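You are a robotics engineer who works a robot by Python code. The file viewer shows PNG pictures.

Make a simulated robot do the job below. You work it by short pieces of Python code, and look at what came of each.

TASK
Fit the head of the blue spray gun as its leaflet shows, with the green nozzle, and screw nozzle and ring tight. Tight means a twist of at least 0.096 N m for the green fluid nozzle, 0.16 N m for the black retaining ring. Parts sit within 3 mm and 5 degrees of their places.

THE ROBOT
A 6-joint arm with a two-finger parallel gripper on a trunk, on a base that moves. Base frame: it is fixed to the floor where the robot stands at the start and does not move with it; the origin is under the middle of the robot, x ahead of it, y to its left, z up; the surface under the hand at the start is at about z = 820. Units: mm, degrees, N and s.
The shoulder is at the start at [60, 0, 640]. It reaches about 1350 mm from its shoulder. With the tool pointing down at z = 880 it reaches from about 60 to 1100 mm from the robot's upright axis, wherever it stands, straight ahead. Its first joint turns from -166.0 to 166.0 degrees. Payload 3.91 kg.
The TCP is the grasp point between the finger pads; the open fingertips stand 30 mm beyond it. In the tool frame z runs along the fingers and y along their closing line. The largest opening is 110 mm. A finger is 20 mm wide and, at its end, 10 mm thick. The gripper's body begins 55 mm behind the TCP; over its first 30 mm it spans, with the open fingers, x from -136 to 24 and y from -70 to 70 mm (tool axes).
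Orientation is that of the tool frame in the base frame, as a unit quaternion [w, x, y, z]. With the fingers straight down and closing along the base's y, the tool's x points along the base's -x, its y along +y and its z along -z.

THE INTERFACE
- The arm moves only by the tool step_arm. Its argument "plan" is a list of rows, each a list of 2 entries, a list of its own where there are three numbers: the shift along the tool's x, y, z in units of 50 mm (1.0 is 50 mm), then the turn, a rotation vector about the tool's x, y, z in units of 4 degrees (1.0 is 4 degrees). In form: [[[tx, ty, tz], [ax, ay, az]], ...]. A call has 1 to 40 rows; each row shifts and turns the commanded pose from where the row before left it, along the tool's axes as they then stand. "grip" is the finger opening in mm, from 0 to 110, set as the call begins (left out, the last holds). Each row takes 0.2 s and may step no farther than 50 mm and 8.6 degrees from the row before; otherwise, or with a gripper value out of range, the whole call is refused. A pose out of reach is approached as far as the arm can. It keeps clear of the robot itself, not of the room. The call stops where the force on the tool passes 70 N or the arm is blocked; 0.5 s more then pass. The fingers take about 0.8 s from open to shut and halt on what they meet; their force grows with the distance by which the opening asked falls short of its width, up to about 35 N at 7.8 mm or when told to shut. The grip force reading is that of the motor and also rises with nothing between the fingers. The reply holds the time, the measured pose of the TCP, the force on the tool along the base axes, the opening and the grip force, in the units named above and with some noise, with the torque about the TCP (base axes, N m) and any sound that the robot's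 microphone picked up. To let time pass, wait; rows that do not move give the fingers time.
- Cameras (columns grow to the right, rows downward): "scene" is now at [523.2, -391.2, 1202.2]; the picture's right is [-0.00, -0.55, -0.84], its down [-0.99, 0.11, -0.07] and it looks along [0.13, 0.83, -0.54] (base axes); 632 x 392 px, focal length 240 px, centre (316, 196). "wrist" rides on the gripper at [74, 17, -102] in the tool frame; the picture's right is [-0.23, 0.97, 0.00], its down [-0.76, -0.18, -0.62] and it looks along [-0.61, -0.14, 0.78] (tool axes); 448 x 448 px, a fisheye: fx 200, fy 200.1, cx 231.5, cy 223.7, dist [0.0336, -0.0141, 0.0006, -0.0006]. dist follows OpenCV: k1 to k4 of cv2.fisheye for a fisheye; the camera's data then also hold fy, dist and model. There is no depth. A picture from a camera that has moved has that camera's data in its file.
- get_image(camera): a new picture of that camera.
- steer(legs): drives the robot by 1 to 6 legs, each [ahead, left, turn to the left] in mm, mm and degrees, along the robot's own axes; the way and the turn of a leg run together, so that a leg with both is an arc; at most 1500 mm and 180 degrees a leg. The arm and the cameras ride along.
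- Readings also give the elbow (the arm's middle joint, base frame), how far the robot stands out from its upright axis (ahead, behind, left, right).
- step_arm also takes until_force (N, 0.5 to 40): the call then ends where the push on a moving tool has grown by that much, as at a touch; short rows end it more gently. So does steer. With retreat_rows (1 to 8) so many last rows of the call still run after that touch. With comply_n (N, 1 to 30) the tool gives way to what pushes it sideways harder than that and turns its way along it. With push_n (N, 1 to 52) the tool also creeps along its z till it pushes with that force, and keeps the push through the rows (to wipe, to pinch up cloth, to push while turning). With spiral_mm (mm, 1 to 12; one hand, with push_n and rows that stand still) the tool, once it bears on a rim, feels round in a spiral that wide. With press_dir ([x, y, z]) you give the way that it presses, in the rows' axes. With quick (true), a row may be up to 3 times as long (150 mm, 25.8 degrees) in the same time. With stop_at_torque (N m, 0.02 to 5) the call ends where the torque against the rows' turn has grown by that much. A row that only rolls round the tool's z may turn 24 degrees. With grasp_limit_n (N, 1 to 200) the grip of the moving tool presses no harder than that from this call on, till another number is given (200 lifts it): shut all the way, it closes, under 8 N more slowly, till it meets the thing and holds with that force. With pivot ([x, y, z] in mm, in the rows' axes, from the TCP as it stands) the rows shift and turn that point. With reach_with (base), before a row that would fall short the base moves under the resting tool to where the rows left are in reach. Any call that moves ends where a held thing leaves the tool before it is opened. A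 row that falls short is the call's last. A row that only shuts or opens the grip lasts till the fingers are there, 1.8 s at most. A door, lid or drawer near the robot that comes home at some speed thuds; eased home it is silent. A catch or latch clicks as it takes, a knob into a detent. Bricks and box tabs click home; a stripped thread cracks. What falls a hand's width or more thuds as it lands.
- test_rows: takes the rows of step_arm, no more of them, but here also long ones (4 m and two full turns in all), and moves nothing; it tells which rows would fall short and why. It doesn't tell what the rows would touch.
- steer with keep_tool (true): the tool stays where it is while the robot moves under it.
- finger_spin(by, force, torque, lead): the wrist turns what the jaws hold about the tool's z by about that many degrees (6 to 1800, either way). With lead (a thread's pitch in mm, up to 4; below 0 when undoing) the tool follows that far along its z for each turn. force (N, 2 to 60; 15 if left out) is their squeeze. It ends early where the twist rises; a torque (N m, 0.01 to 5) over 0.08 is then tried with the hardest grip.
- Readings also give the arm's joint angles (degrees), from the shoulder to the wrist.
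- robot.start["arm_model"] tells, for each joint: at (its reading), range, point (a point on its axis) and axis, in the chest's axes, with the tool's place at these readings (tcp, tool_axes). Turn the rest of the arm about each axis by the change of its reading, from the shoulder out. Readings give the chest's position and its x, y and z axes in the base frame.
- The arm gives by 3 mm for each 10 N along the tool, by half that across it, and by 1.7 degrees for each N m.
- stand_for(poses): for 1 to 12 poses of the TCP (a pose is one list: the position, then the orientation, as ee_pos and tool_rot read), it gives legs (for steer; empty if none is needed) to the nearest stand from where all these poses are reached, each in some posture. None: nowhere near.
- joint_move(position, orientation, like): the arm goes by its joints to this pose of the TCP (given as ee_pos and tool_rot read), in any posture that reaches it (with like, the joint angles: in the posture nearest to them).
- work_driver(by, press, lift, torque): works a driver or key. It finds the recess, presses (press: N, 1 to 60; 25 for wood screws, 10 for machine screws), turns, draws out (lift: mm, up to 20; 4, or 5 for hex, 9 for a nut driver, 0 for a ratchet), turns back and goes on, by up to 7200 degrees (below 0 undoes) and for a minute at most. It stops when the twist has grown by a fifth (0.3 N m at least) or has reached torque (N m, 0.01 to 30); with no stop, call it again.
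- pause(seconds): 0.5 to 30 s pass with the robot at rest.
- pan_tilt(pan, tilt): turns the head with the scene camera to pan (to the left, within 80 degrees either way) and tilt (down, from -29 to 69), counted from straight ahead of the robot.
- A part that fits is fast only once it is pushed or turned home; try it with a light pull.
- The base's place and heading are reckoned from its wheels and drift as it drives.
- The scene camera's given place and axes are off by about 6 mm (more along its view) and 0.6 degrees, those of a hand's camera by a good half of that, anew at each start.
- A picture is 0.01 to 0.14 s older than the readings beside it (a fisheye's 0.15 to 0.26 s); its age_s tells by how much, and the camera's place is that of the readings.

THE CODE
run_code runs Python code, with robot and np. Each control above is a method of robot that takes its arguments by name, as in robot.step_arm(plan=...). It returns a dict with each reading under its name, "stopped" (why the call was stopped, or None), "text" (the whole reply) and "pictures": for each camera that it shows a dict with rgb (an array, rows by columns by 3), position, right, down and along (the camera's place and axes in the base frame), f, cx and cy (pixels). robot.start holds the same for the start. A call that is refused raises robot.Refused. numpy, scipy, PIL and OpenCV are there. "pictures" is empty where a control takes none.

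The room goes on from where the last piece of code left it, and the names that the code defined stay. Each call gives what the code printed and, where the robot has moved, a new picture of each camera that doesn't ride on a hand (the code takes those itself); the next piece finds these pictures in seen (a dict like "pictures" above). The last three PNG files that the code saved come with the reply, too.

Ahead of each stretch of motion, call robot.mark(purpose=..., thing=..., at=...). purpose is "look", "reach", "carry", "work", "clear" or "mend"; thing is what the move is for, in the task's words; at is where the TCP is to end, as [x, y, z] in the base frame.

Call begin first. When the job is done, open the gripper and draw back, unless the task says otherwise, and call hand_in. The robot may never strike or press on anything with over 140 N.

Request:
begin()

```text
The code runs in /workdir/runs/start0.
clock: 0.0
ee_pos: [400.7, -467.4, 1123.3]
tool_rot: [-0.001, 0.0, 1.0, 0.0]
ft_force: [1.0, -0.3, -0.6]
moment: [-0.01, -0.03, 0.0]
grip_width: 110.0
gripper_force: 0.1
joint angles: [54.0, -1.1, 0.0, 85.8, 0.0, 95.2, -54.0]
elbow: [81.6, -25.8, 1233.7]
robot x, y, heading: [2.3, 0.9, -0.2]
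stands out: [538.0, 305.0, 305.0, 538.0]
chest position: [59.6, -0.6, 639.8]
chest axes: [[1.0, 0.0, -0.0021], [0.0, 1.0, 0.0016], [0.0021, -0.0016, 1.0]]
head pan, tilt: [56.7, -7.7]
at 0 s; pictures: scene
```

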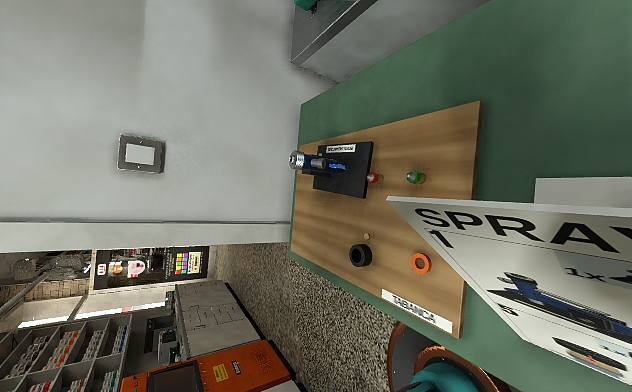

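```python
from PIL import Image
import json
print({k:v for k,v in robot.start.items() if k not in('pictures',)})
s=robot.get_image(camera='scene'); w=robot.get_image(camera='wrist')
for n,r in(('scene',s),('wrist',w)):
    p=r['pictures'][n]; print(n,{k:v for k,v in p.items() if k!='rgb'})
Image.fromarray(s['pictures']['scene']['rgb']).resize((1896,1176),Image.LANCZOS).save('s0.png')
Image.fromarray(w['pictures']['wrist']['rgb']).resize((1344,1344),Image.LANCZOS).save('w0.png')
```

```text
{'stopped': None, 'text': 'clock: 0.0\nee_pos: [400.7, -467.4, 1123.3]\ntool_rot: [-0.001, 0.0, 1.0, 0.0]\nft_force: [1.0, -0.3, -0.6]\nmoment: [-0.01, -0.03, 0.0]\ngrip_width: 110.0\ngripper_force: 0.1\njoint angles: [54.0, -1.1, 0.0, 85.8, 0.0, 95.2, -54.0]\nelbow: [81.6, -25.8, 1233.7]\nrobot x, y, heading: [2.3, 0.9, -0.2]\nstands out: [538.0, 305.0, 305.0, 538.0]\nchest position: [59.6, -0.6, 639.8]\nchest axes: [[1.0, 0.0, -0.0021], [0.0, 1.0, 0.0016], [0.0021, -0.0016, 1.0]]\nhead pan, tilt: [56.7, -7.7]', 'clock': 0.0, 'ee_pos': [400.7, -467.4, 1123.3], 'tool_rot': [-0.001, 0.0, 1.0, 0.0], 'ft_force': [1.0, -0.3, -0.6], 'moment': [-0.01, -0.03, 0.0], 'grip_width': 110.0, 'gripper_force': 0.1, 'joint angles': [54.0, -1.1, 0.0, 85.8, 0.0, 95.2, -54.0], 'elbow': [81.6, -25.8, 1233.7], 'robot x, y, heading': [2.3, 0.9, -0.2], 'stands out': [538.0, 305.0, 305.0, 538.0], 'chest position': [59.6, -0.6, 639.8], 'chest axes': [[1.0, 0.0, -0.0021], [0.0, 1.0, 0.0016], [0.0021, -0.0016, 1.0]], 'head pan, tilt': [56.7, -7.7], 'arm_model': {'at': [54.03, -1.09, 0.0, 85.83, 0.03, 95.19, -54.03], 'range': [[-164.0, 164.0], [-84.0, 118.0], [0.0, 0.0], [2.0, 147.0], [-164.0, 164.0], [-115.0, 115.0], [-172.0, 172.0]], 'point': [[-1.0, 0.8, -149.4], [-1.3, 1.0, 0.6], [-3.7, 4.0, 178.4], [17.9, -26.3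, 594.3], [117.7, -163.9, 656.8], [335.2, -463.7, 691.9], [335.5, -463.9, 621.9]], 'axis': [[0.0021, -0.0016, -1.0], [0.8094, 0.5873, 0.0008], [0.0, 0.0, 0.0], [0.8094, 0.5873, 0.0008], [0.5847, -0.8058, 0.0942], [0.8093, 0.5874, 0.0012], [0.0032, -0.0023, -1.0]], 'slides': [False, False, False, False, False, False, False], 'tcp': [335.9, -464.2, 486.9], 'tool_axes': [[-1.0, 0.0001, -0.0032], [0.0001, 1.0, -0.0023], [0.0032, -0.0023, -1.0]]}}
scene {'position': array([ 523.2, -391.2, 1202.2]), 'right': array([-0.0009, -0.5484, -0.8362]), 'down': array([-0.9912,  0.1114, -0.072 ]), 'along': array([ 0.1327,  0.8288, -0.5437]), 'f': 239.9, 'cx': 316.0, 'cy': 196.0, 'age_s': 0.04}
wrist {'position': array([ 325.7, -450.2, 1223.5]), 'right': array([2.282e-01, 9.736e-01, 6.000e-04]), 'down': array([ 0.7616, -0.179 ,  0.6227]), 'along': array([ 0.6064, -0.1416, -0.7824]), 'f': 200.0, 'cx': 231.5, 'cy': 223.7, 'fy': 200.1, 'dist': array([ 0.0336, -0.0141,  0.0006, -0.0006]), 'model': 'fisheye', 'age_s': 0.186}
at 0 s; pictures: s0.png, w0.png
```

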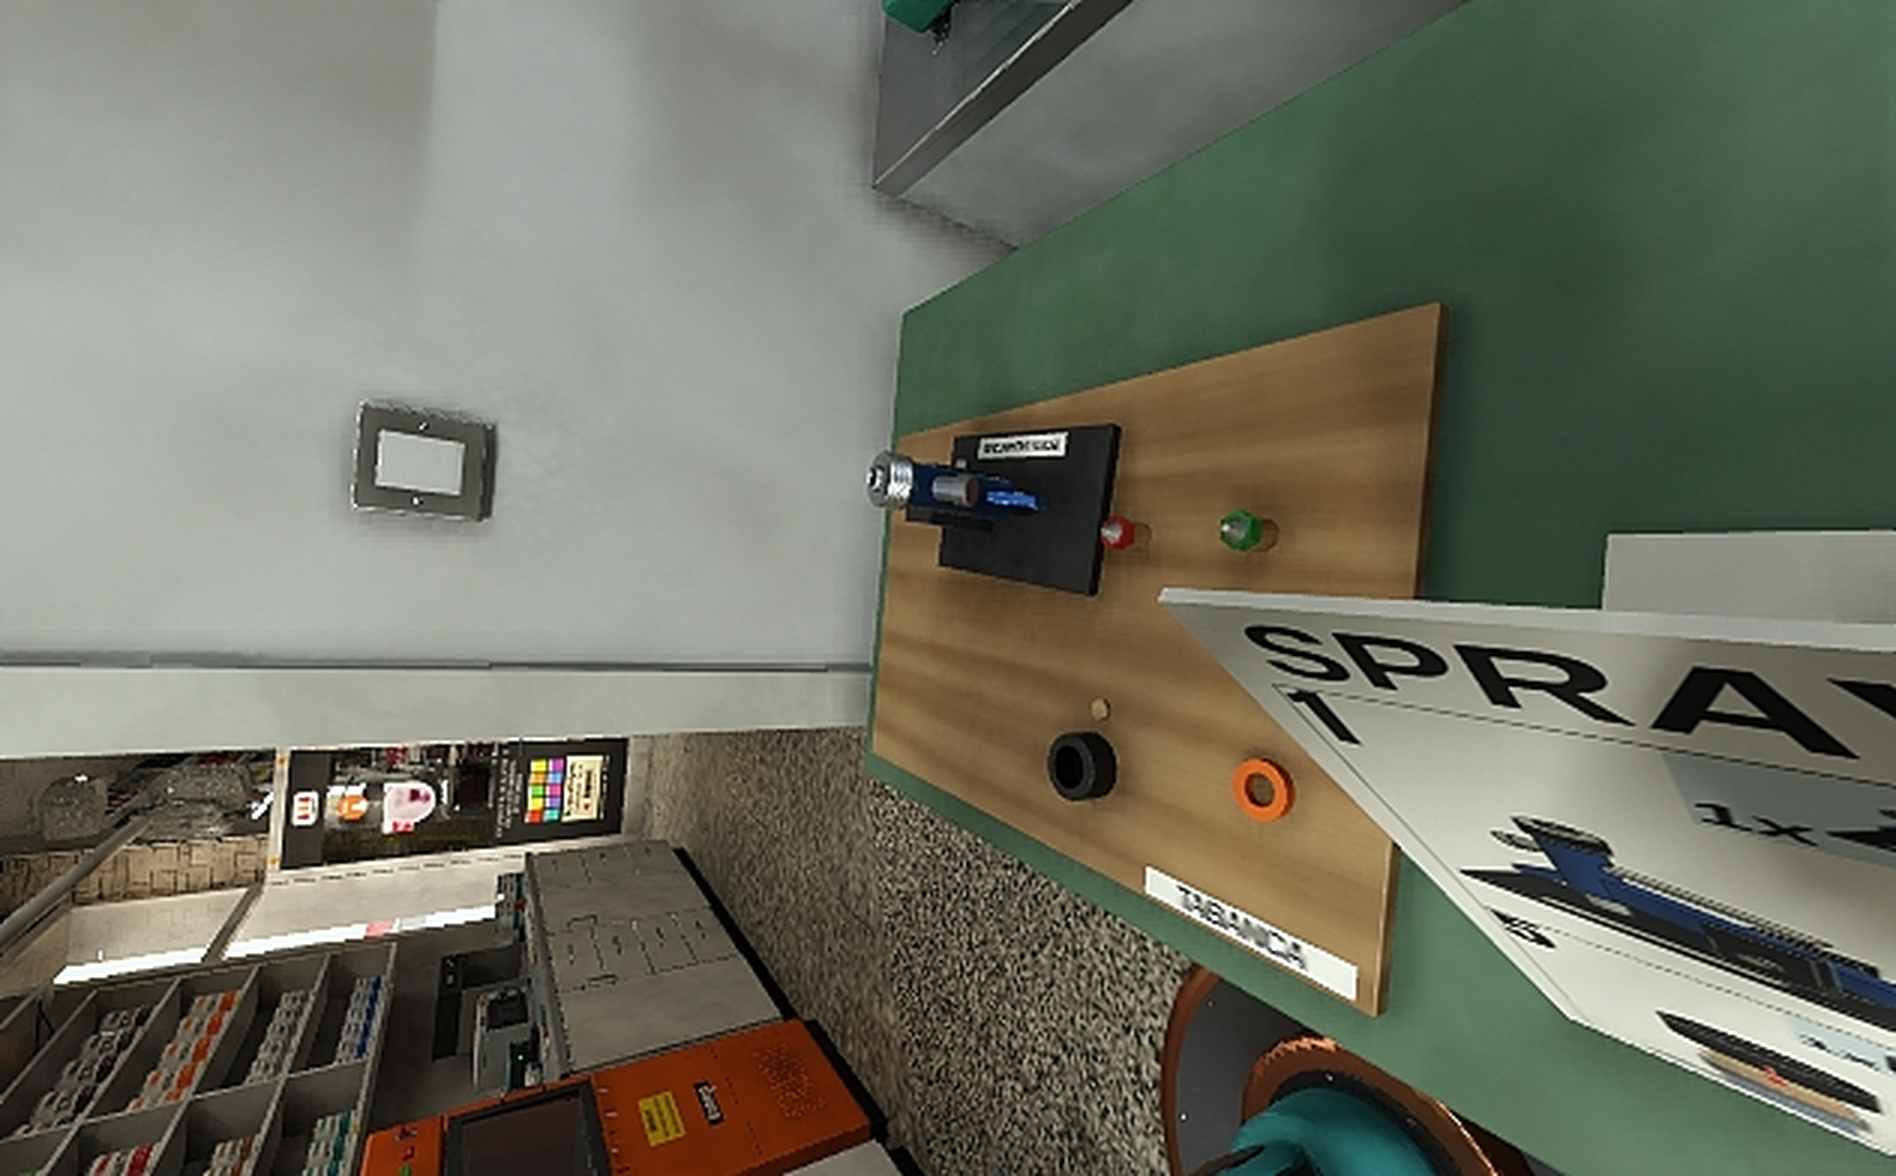

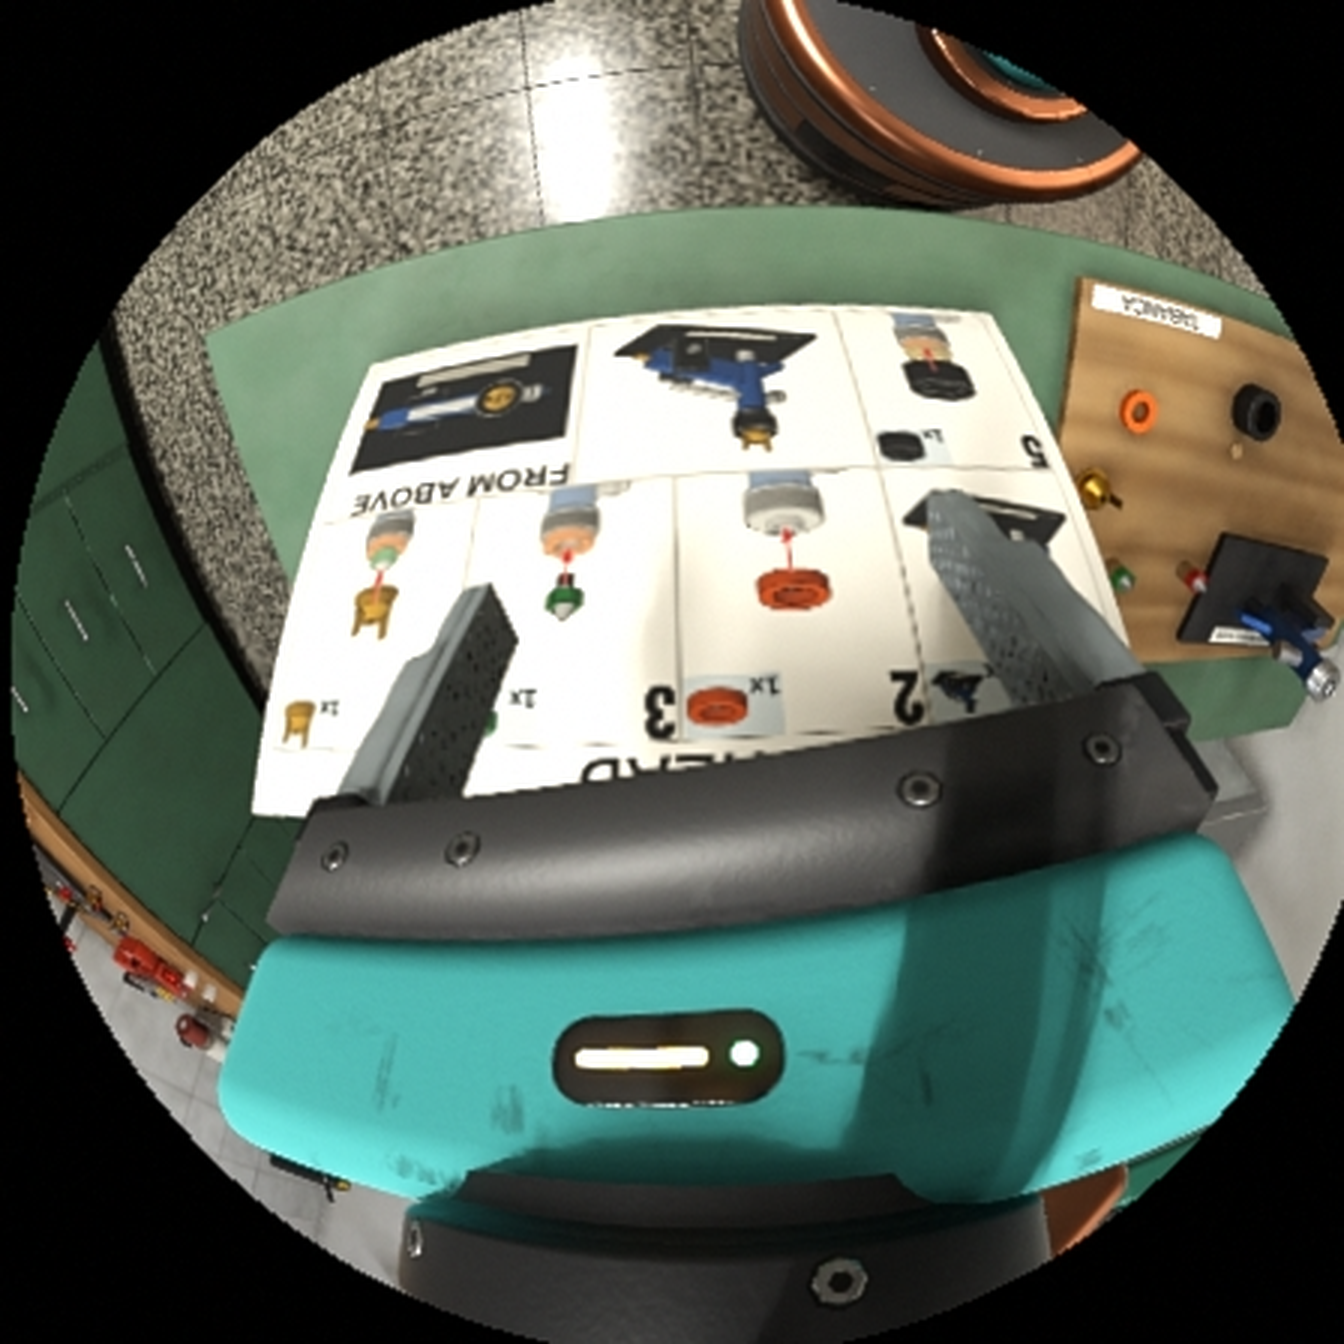

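```python
import cv2
from scipy.spatial.transform import Rotation as Rot
def cam(p):
    return {k:(np.array(v,float) if k in('position','right','down','along','dist') else v) for k,v in p.items()}
def proj(p,P):
    P=np.atleast_2d(np.array(P,float))-p['position']
    x=P@p['right'];y=P@p['down'];z=P@p['along']
    if p.get('model')=='fisheye':
        r=np.hypot(x,y);th=np.arctan2(r,z);k=p['dist']
        td=th*(1+k[0]*th**2+k[1]*th**4+k[2]*th**6+k[3]*th**8)
        s=td/np.maximum(r,1e-9)
        return np.stack([p['cx']+p['f']*x*s,p['cy']+p['fy']*y*s],-1)
    return np.stack([p['cx']+p['f']*x/z,p['cy']+p['f']*y/z],-1)
def ray(p,u,v):
    if p.get('model')=='fisheye':
        a=(u-p['cx'])/p['f'];b=(v-p['cy'])/p['fy'];td=np.hypot(a,b);k=p['dist'];th=td
        for i in range(20): th=td/(1+k[0]*th**2+k[1]*th**4+k[2]*th**6+k[3]*th**8)
        d=np.array([a/max(td,1e-9)*np.sin(th),b/max(td,1e-9)*np.sin(th),np.cos(th)])
    else:
        d=np.array([(u-p['cx'])/p['f'],(v-p['cy'])/p['f'],1.])
    d=d[0]*p['right']+d[1]*p['down']+d[2]*p['along']
    return d/np.linalg.norm(d)
def onz(p,u,v,z):
    d=ray(p,u,v);return p['position']+d*(z-p['position'][2])/d[2]
def tri(obs):
    A=np.zeros((3,3));b=np.zeros(3)
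    for p,u,v in obs:
        d=ray(p,u,v);M=np.eye(3)-np.outer(d,d);A+=M;b+=M@p['position']
    X=np.linalg.solve(A,b)
    return X,[np.round(proj(p,X)[0]-[u,v],1) for p,u,v in obs]
def view(p,look,up,fov,n=1000,img=None):
    z=np.array(look,float);z/=np.linalg.norm(z);x=np.cross(z,up);x/=np.linalg.norm(x);y=np.cross(z,x)
    f=n/2/np.tan(np.radians(fov/2))
    U,V=np.meshgrid(np.arange(n),np.arange(n))
    D=((U-n/2)/f)[...,None]*x+((V-n/2)/f)[...,None]*y+z
    uv=proj(p,D.reshape(-1,3)+p['position']).reshape(n,n,2).astype(np.float32)
    im=cv2.remap(p['rgb'] if img is None else img,uv[...,0],uv[...,1],cv2.INTER_CUBIC)
    return dict(position=p['position'],right=x,down=y,along=z,f=f,cx=n/2,cy=n/2,rgb=im)
def grab(name,n=4):
    ps=[robot.get_image(camera=name)['pictures'][name] for i in range(n)]
    p=cam(ps[-1]);p['rgb']=np.mean([q['rgb'].astype(float) for q in ps],0).round().astype(np.uint8);return p
def save(im,n): Image.fromarray(im).save(n)
W0=grab('wrist',6);S0=grab('scene',6)
v=view(W0,ray(W0,225,180),[1,0,0],95,1400);save(v['rgb'],'a.png')
v=view(W0,ray(W0,155,138),[1,0,0],30,900);save(v['rgb'],'b.png')
v=view(W0,ray(W0,400,160),[1,0,0],55,1200);save(v['rgb'],'c.png')
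```

```text
at 0 s; pictures: a.png, b.png, c.png
```

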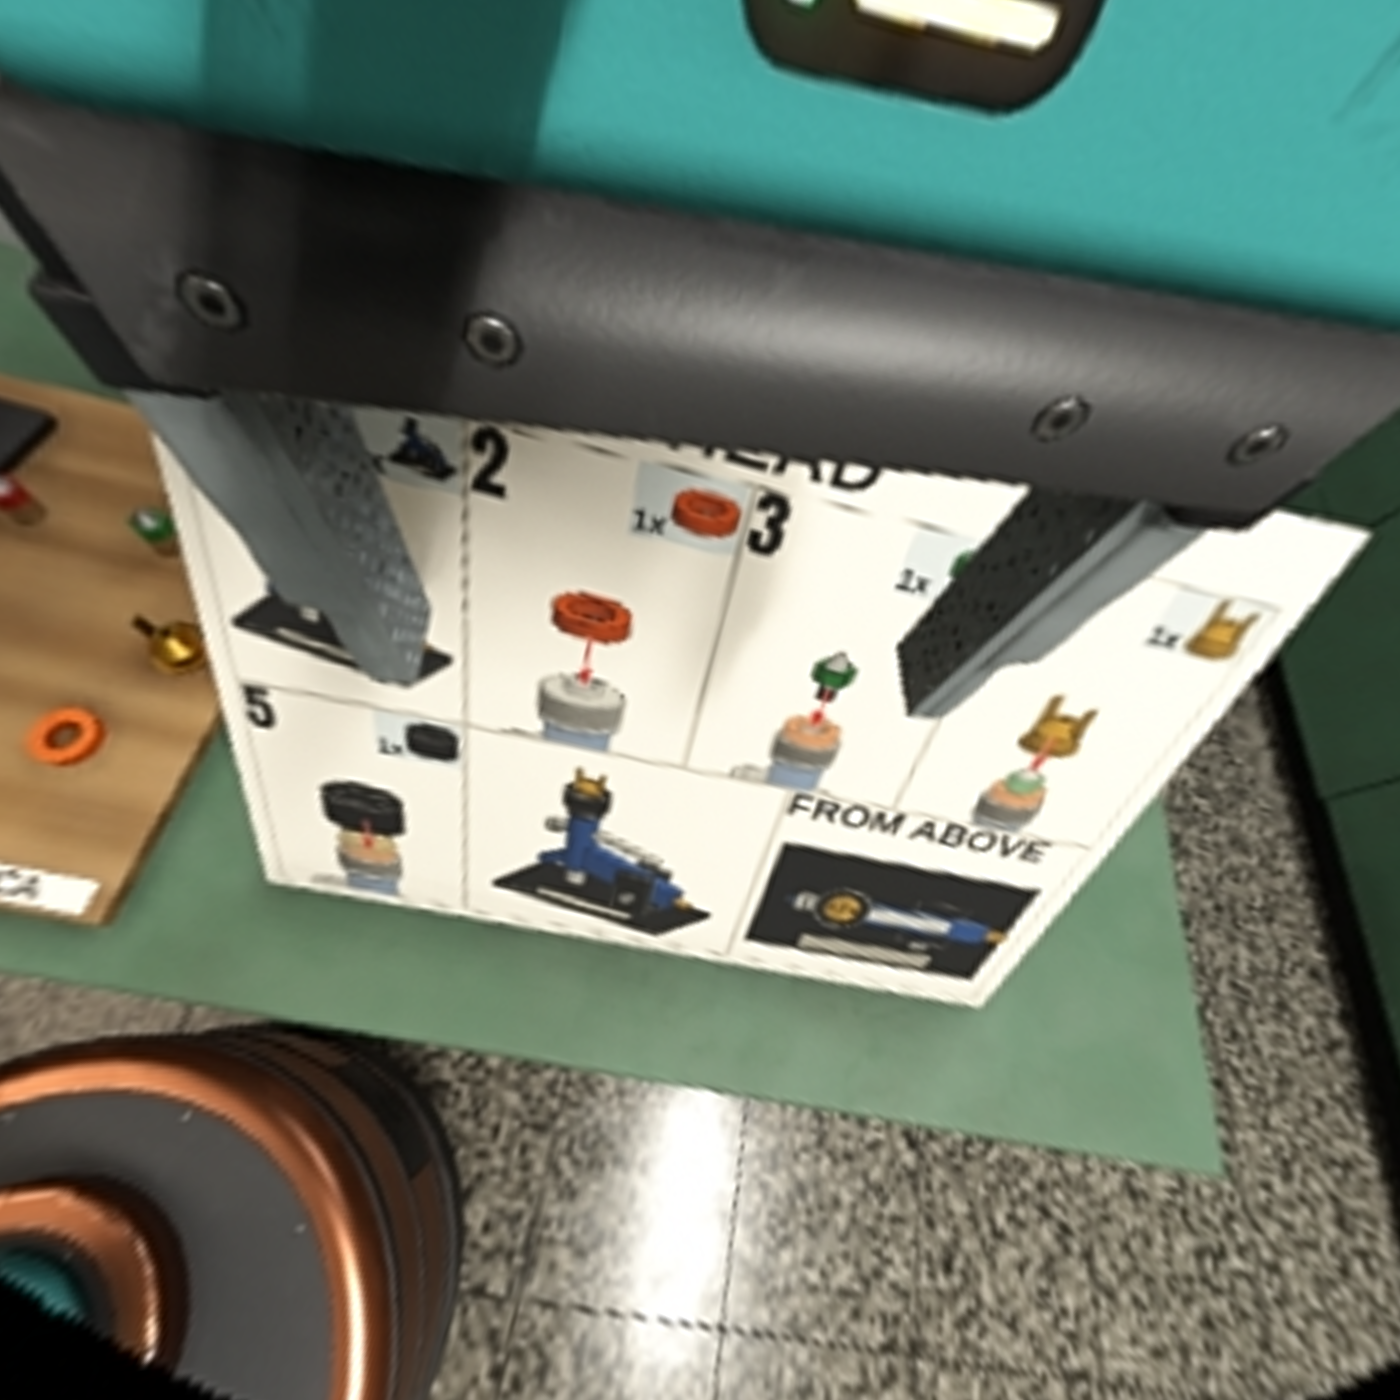

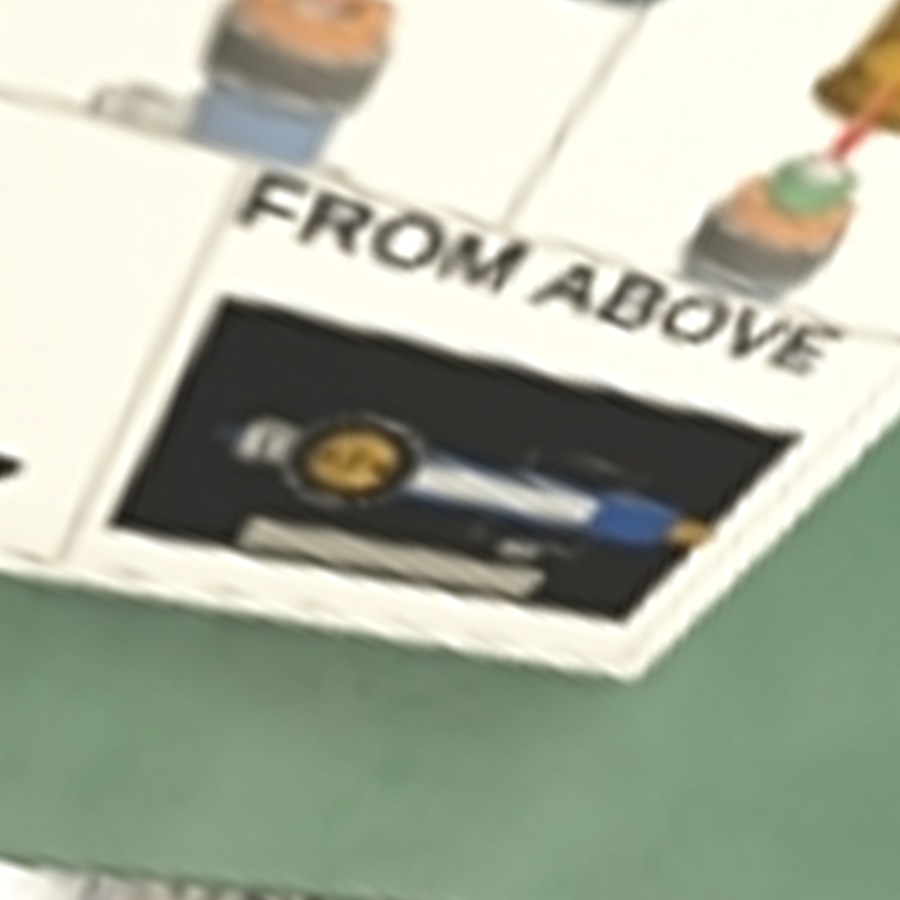

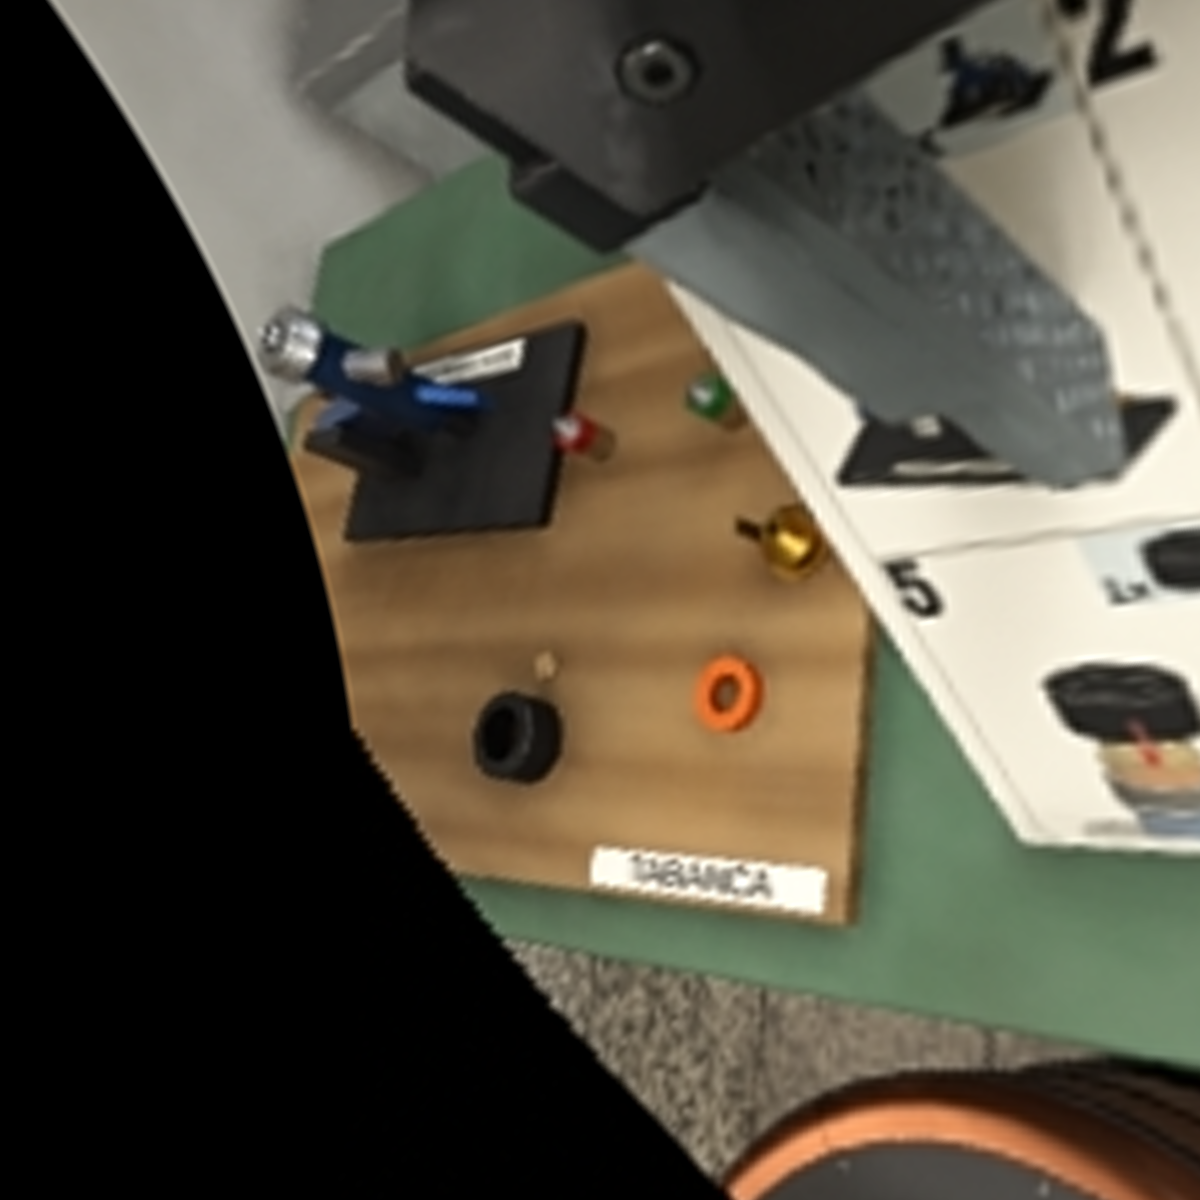

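```python
def T(n,su,sv,wu,wv):
    X,e=tri([(S0,su/3-.33,sv/3-.33),(W0,wu/3-.33,wv/3-.33)]);print(n,X.round(1),e);return X
T('orange',1260,789,1139,411)
T('black',1072,766,1264,413)
T('green',1234,529,1124,579)
T('red',1113,532,1198,580)
T('gun',876,478,1325,683)
T('board c',1380,1015,1084,279)
T('leaf bl',1570,1020,990,311)
for n,u,v in[('bl',990,311),('br',370,361)]: print(n,onz(W0,u/3,v/3,820))
for n,u,v in[('tl',1162,598)]:
    for z in (1050,1080,1100):print(n,onz(S0,u/3,v/3,z), onz(W0,253/3,813/3,z))
```

```text
orange [ 464.2 -134.4  823.5] [array([-1. ,  0.1]), array([-0.6,  0. ])]
black [464.7   9.2 834.2] [array([-0.6,  0.1]), array([-0.5, -0.1])]
green [ 615.4 -131.8  829.4] [array([-0.5,  0.1]), array([-0.3, -0. ])]
red [631.1 -35.1 829.7] [array([-0.3,  0. ]), array([-0.2, -0. ])]
gun [671.3  56.5 965.8] [array([2.2, 0.1]), array([1.3, 0.8])]
board c [ 362.7 -189.1  822.5] [array([-3. ,  0.2]), array([-1.7,  0.3])]
leaf bl [ 385.  -262.6  814.5] [array([-3.4,  0.1]), array([-1.5,  0.4])]
bl [ 384.26173517 -260.76370377  820.        ]
br [ 318.3440634  -680.18443677  820.        ]
tl [ 545.96454137 -263.18382404 1050.        ] [ 504.96882573 -761.12177512 1050.        ]
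tl [ 541.47744386 -288.41697304 1080.        ] [ 473.97133425 -707.3600849  1080.        ]
tl [ 538.48604552 -305.23907238 1100.        ] [ 453.30633993 -671.51895808 1100.        ]
at 0 s; pictures: none, as the robot has not moved
```

```python
BL=np.array([384.5,-261,818.]);BR=np.array([318.3,-681,818.]);TL=np.array([541,-288,1080.])
ex=(BR-BL)/np.linalg.norm(BR-BL);ey=(TL-BL);ey-=ex*(ey@ex);print(np.linalg.norm(BR-BL),np.linalg.norm(ey));ey/=np.linalg.norm(ey)
def plane(p,O,ex,ey,x0,x1,y0,y1,s):
    U,V=np.meshgrid(np.arange(x0,x1,1/s),np.arange(y1,y0,-1/s))
    P=O+U[...,None]*ex+V[...,None]*ey
    uv=proj(p,P.reshape(-1,3)).reshape(*U.shape,2).astype(np.float32)
    return cv2.remap(p['rgb'],uv[...,0],uv[...,1],cv2.INTER_LANCZOS4)
W0=grab('wrist',16)
save(plane(W0,BL,ex,ey,-10,440,-10,320,3.5),'a.png')
save(plane(W0,BL,ex,ey,130,430,0,140,6),'b.png')
```

```text
425.1851831849271 306.36569780110943
at 0 s; pictures: a.png, b.png
```

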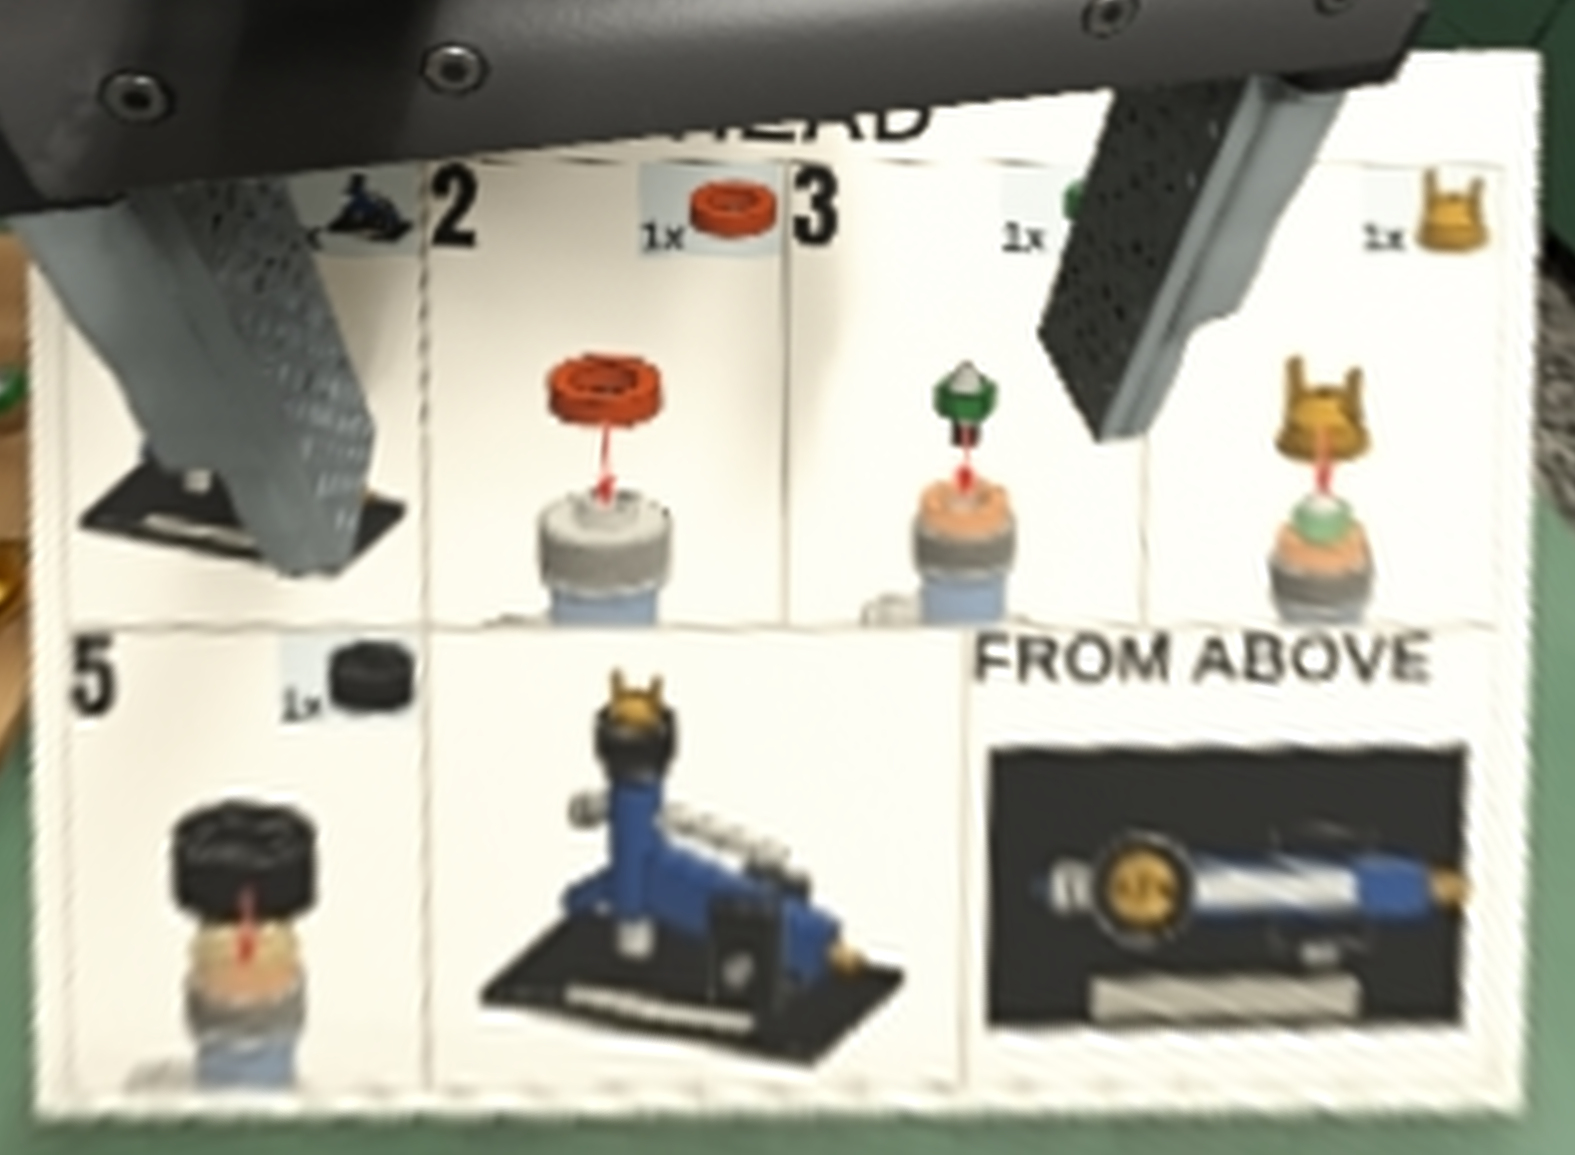

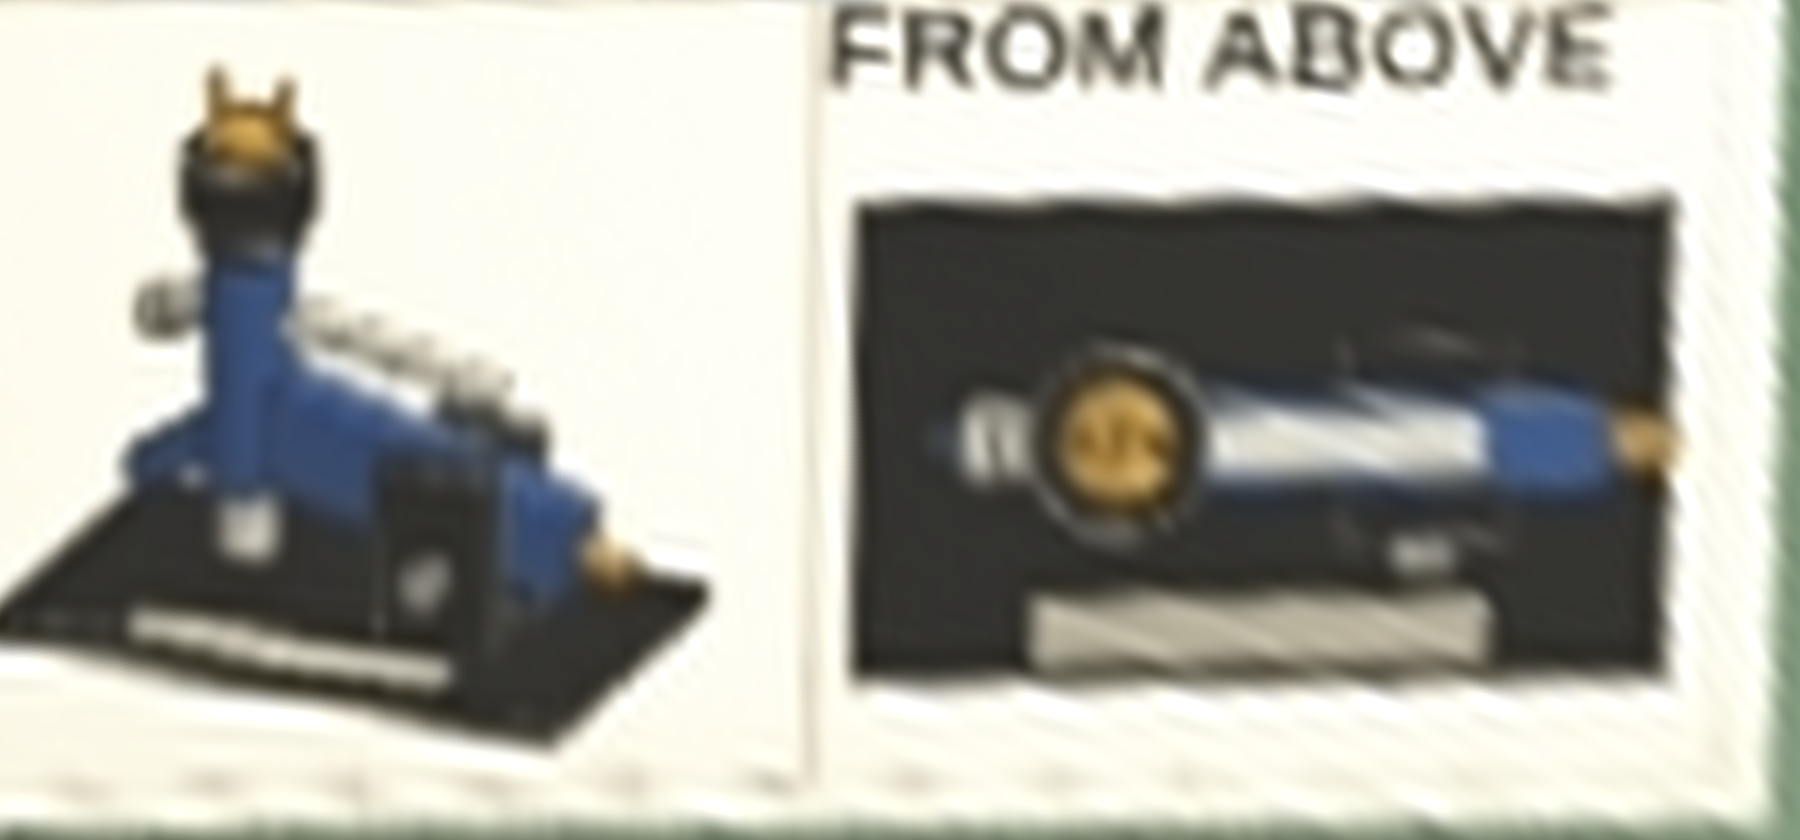

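```python
def Rq(q): return Rot.from_quat([q[1],q[2],q[3],q[0]])
RD=Rot.from_matrix(np.diag([-1.,1,-1]))
def Ryaw(a): return Rot.from_euler('z',a,degrees=True)*RD
last=robot.start
CMD=[np.array(last['ee_pos'],float),Rq(last['tool_rot'])]
def rows_for(poses,start=None):
    p,R=start or CMD;rows=[]
    for q,Q in poses:
        rows.append([(R.inv().apply(q-p)/50).tolist(),((R.inv()*Q).as_rotvec(degrees=True)/4).tolist()]);p,R=q,Q
    return rows
def path(pts,R1=None,step=35,astep=7,rad=40,nmin=2,rspan=(0,1)):
    p0,R0=CMD;R1=R0 if R1 is None else R1
    P=[p0]+[np.array(q,float) for q in pts];D=[P[0]]
    for i in range(1,len(P)-1):
        a=P[i-1]-P[i];b=P[i+1]-P[i];r=min(rad,np.linalg.norm(a)/2,np.linalg.norm(b)/2)
        A=P[i]+a/np.linalg.norm(a)*r;B=P[i]+b/np.linalg.norm(b)*r
        D+=[(1-t)**2*A+2*t*(1-t)*P[i]+t*t*B for t in np.linspace(0,1,12)]
    D.append(P[-1]);D=np.array(D);s=np.r_[0,np.cumsum(np.linalg.norm(np.diff(D,axis=0),axis=1))]
    rv=(R0.inv()*R1).as_rotvec(degrees=True)
    n=int(max(nmin,np.ceil(1.35*s[-1]/step),np.ceil(1.35*np.linalg.norm(rv)/astep/(rspan[1]-rspan[0]))))
    t=(np.arange(n)+.5)/n;v=np.minimum(1,np.minimum(t,1-t)/.25);u=np.cumsum(v)/v.sum()
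    return [(np.array([np.interp(x*s[-1],s,D[:,k]) for k in range(3)]),R0*Rot.from_rotvec(rv*np.clip((x-rspan[0])/(rspan[1]-rspan[0]),0,1),degrees=True)) for x in u]
def brief(r): print({k:r.get(k) for k in('stopped','clock','ee_pos','tool_rot','ft_force','moment','grip_width','gripper_force','joint angles')})
def go(pts,R1=None,step=35,astep=7,rad=40,nmin=2,rspan=(0,1),hold=0,**kw):
    global last
    ps=path(pts,R1,step,astep,rad,nmin,rspan)
    last=robot.step_arm(plan=rows_for(ps)+[[[0,0,0],[0,0,0]]]*hold,**kw)
    if last['stopped']: CMD[:]=[np.array(last['ee_pos'],float),Rq(last['tool_rot'])]
    else: CMD[:]=ps[-1]
    print(last['text']);return last
VIEWS={'W0':W0,'S0':S0};POSE={'0':robot.start}
def snap(k,n=5):
    VIEWS['W'+k]=grab('wrist',n);VIEWS['S'+k]=grab('scene',n);POSE[k]=last;return VIEWS['W'+k],VIEWS['S'+k]
def big(p,n,s=3): save(cv2.resize(p['rgb'],None,fx=s,fy=s,interpolation=cv2.INTER_CUBIC),n)
print('table corner',onz(S0,301,105,812),onz(S0,289,256,812),'cap',onz(W0,365,163,828))
robot.mark(purpose='reach',thing='orange ring',at=[464,-134,1010])
go([[440,-160,1123],[464,-134,1010]],Ryaw(0),rad=60,step=45,grip=60)
W1,S1=snap('1');print({k:v for k,v in S1.items() if k!='rgb'})
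big(W1,'a.png');big(S1,'b.png')
```

```text
table corner [950.93031414 298.92250594 812.        ] [427.14951859 375.17298993 812.        ] cap [ 526.17320107 -173.45519231  828.        ]
clock: 3.9
ee_pos: [462.7, -133.2, 1011.5]
tool_rot: [0.0, 0.0, 1.0, -0.001]
ft_force: [-0.5, -0.2, 0.9]
moment: [0.02, -0.01, -0.01]
grip_width: 59.6
gripper_force: 0.2
joint angles: [18.5, -16.8, 0.0, 112.0, 0.0, 84.7, -18.4]
elbow: [-60.5, 40.7, 1217.4]
joints allow a turn about the tool's z of: [190.0, -150.0]
robot x, y, heading: [2.3, 0.9, -0.2]
stands out: [600.0, 305.0, 305.0, 305.0]
chest position: [60.6, -0.5, 639.4]
chest axes: [[1.0, 0.0, -0.0015], [0.0, 1.0, 0.0002], [0.0015, -0.0002, 1.0]]
head pan, tilt: [56.7, -7.7]
{'position': array([ 584.7,  -57.4, 1090.7]), 'right': array([ 3.000e-04, -5.499e-01, -8.352e-01]), 'down': array([-0.991 ,  0.1115, -0.0737]), 'along': array([ 0.1337,  0.8278, -0.5449]), 'f': 239.9, 'cx': 316.0, 'cy': 196.0, 'age_s': 0.035}
at 4 s; pictures: scene, a.png, b.png
```

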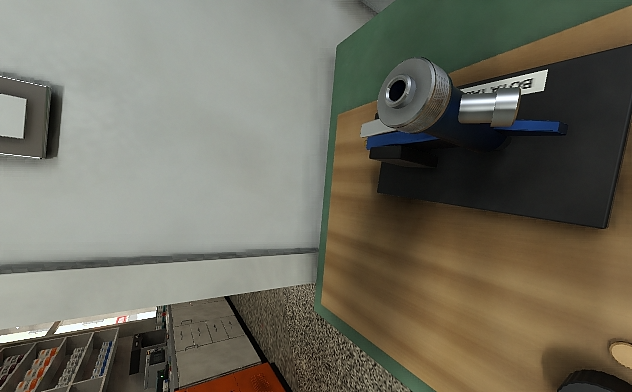

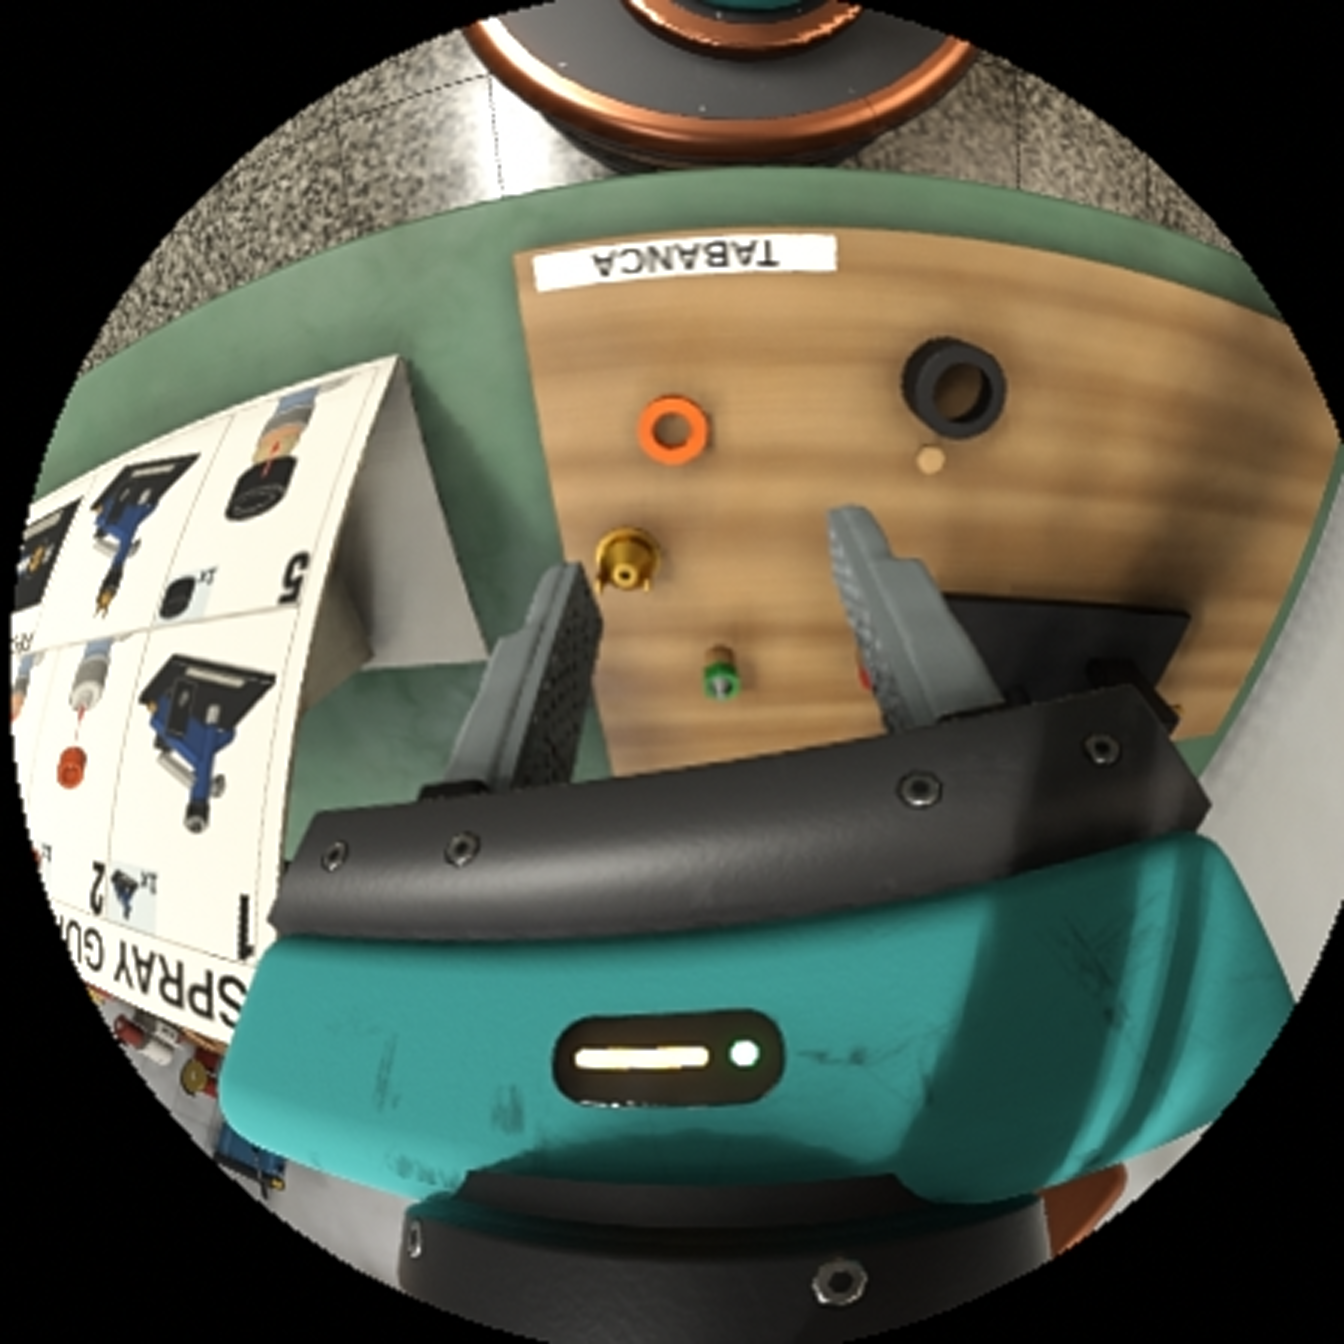

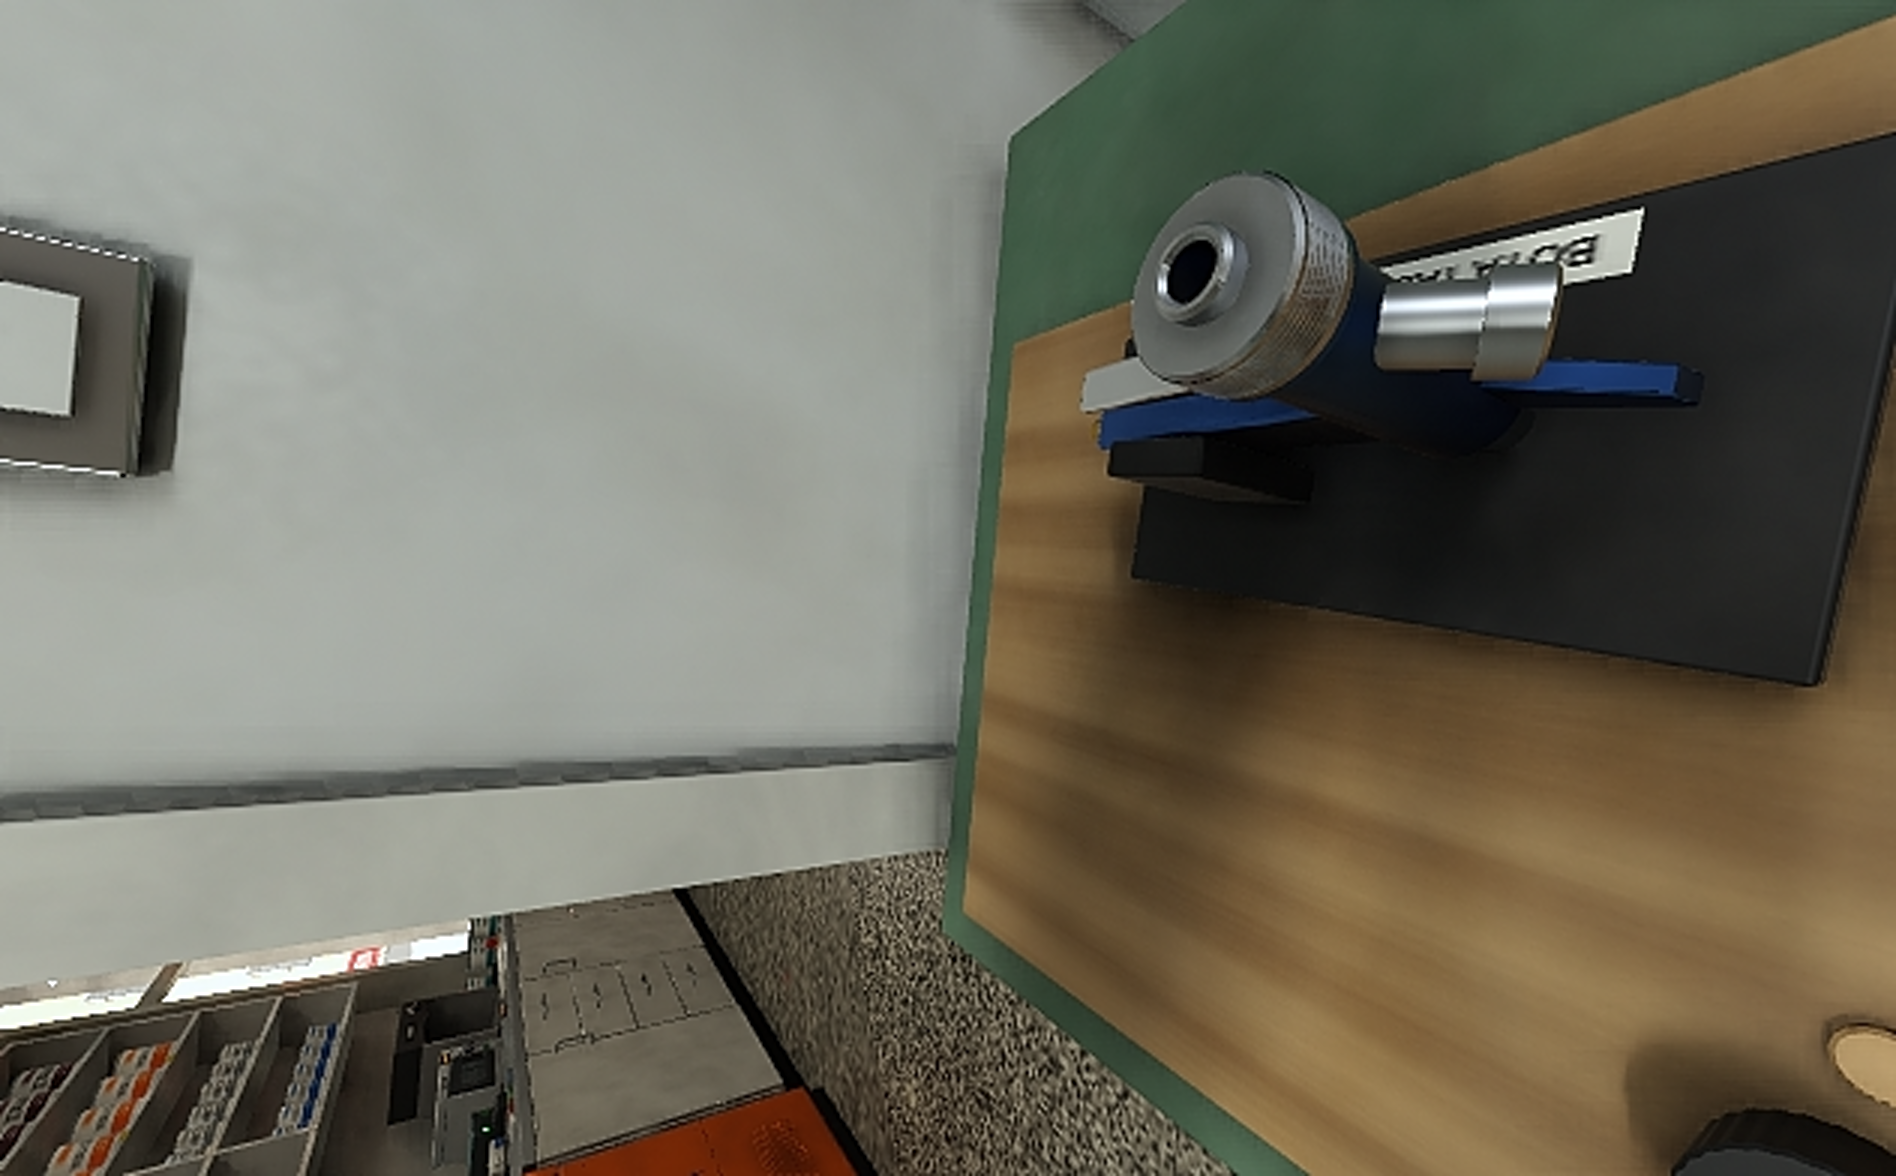

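```python
robot.mark(purpose='look',thing='orange ring',at=[464,-134,1010])
last=robot.pan_tilt(pan=-28,tilt=32);print(last['text'])
W2,S2=snap('2');print({k:v for k,v in S2.items() if k!='rgb'})
big(S2,'b.png')
v=view(W2,ray(W2,250,165),[1,0,0],60,1400);save(v['rgb'],'a.png')
```

```text
clock: 5.9
ee_pos: [462.8, -133.3, 1011.5]
tool_rot: [0.0, 0.001, 1.0, -0.001]
ft_force: [-0.9, 0.5, -0.1]
moment: [0.0, -0.04, -0.02]
grip_width: 59.6
gripper_force: 0.0
joint angles: [18.5, -16.8, 0.0, 112.0, 0.0, 84.7, -18.4]
elbow: [-60.5, 40.7, 1217.4]
robot x, y, heading: [2.3, 0.9, -0.2]
stands out: [572.0, 305.0, 305.0, 305.0]
chest position: [60.6, -0.5, 639.4]
chest axes: [[1.0, 0.0, -0.0016], [0.0, 1.0, 0.0002], [0.0016, -0.0002, 1.0]]
head pan, tilt: [-26.3, 31.1]
{'position': array([ 519.1, -176.2, 1055.9]), 'right': array([-4.00e-04, -8.96e-01,  4.44e-01]), 'down': array([-0.856 ,  0.2298,  0.463 ]), 'along': array([-0.5169, -0.3799, -0.7671]), 'f': 239.9, 'cx': 316.0, 'cy': 196.0, 'age_s': 0.035}
at 6 s; pictures: scene, b.png, a.png
```

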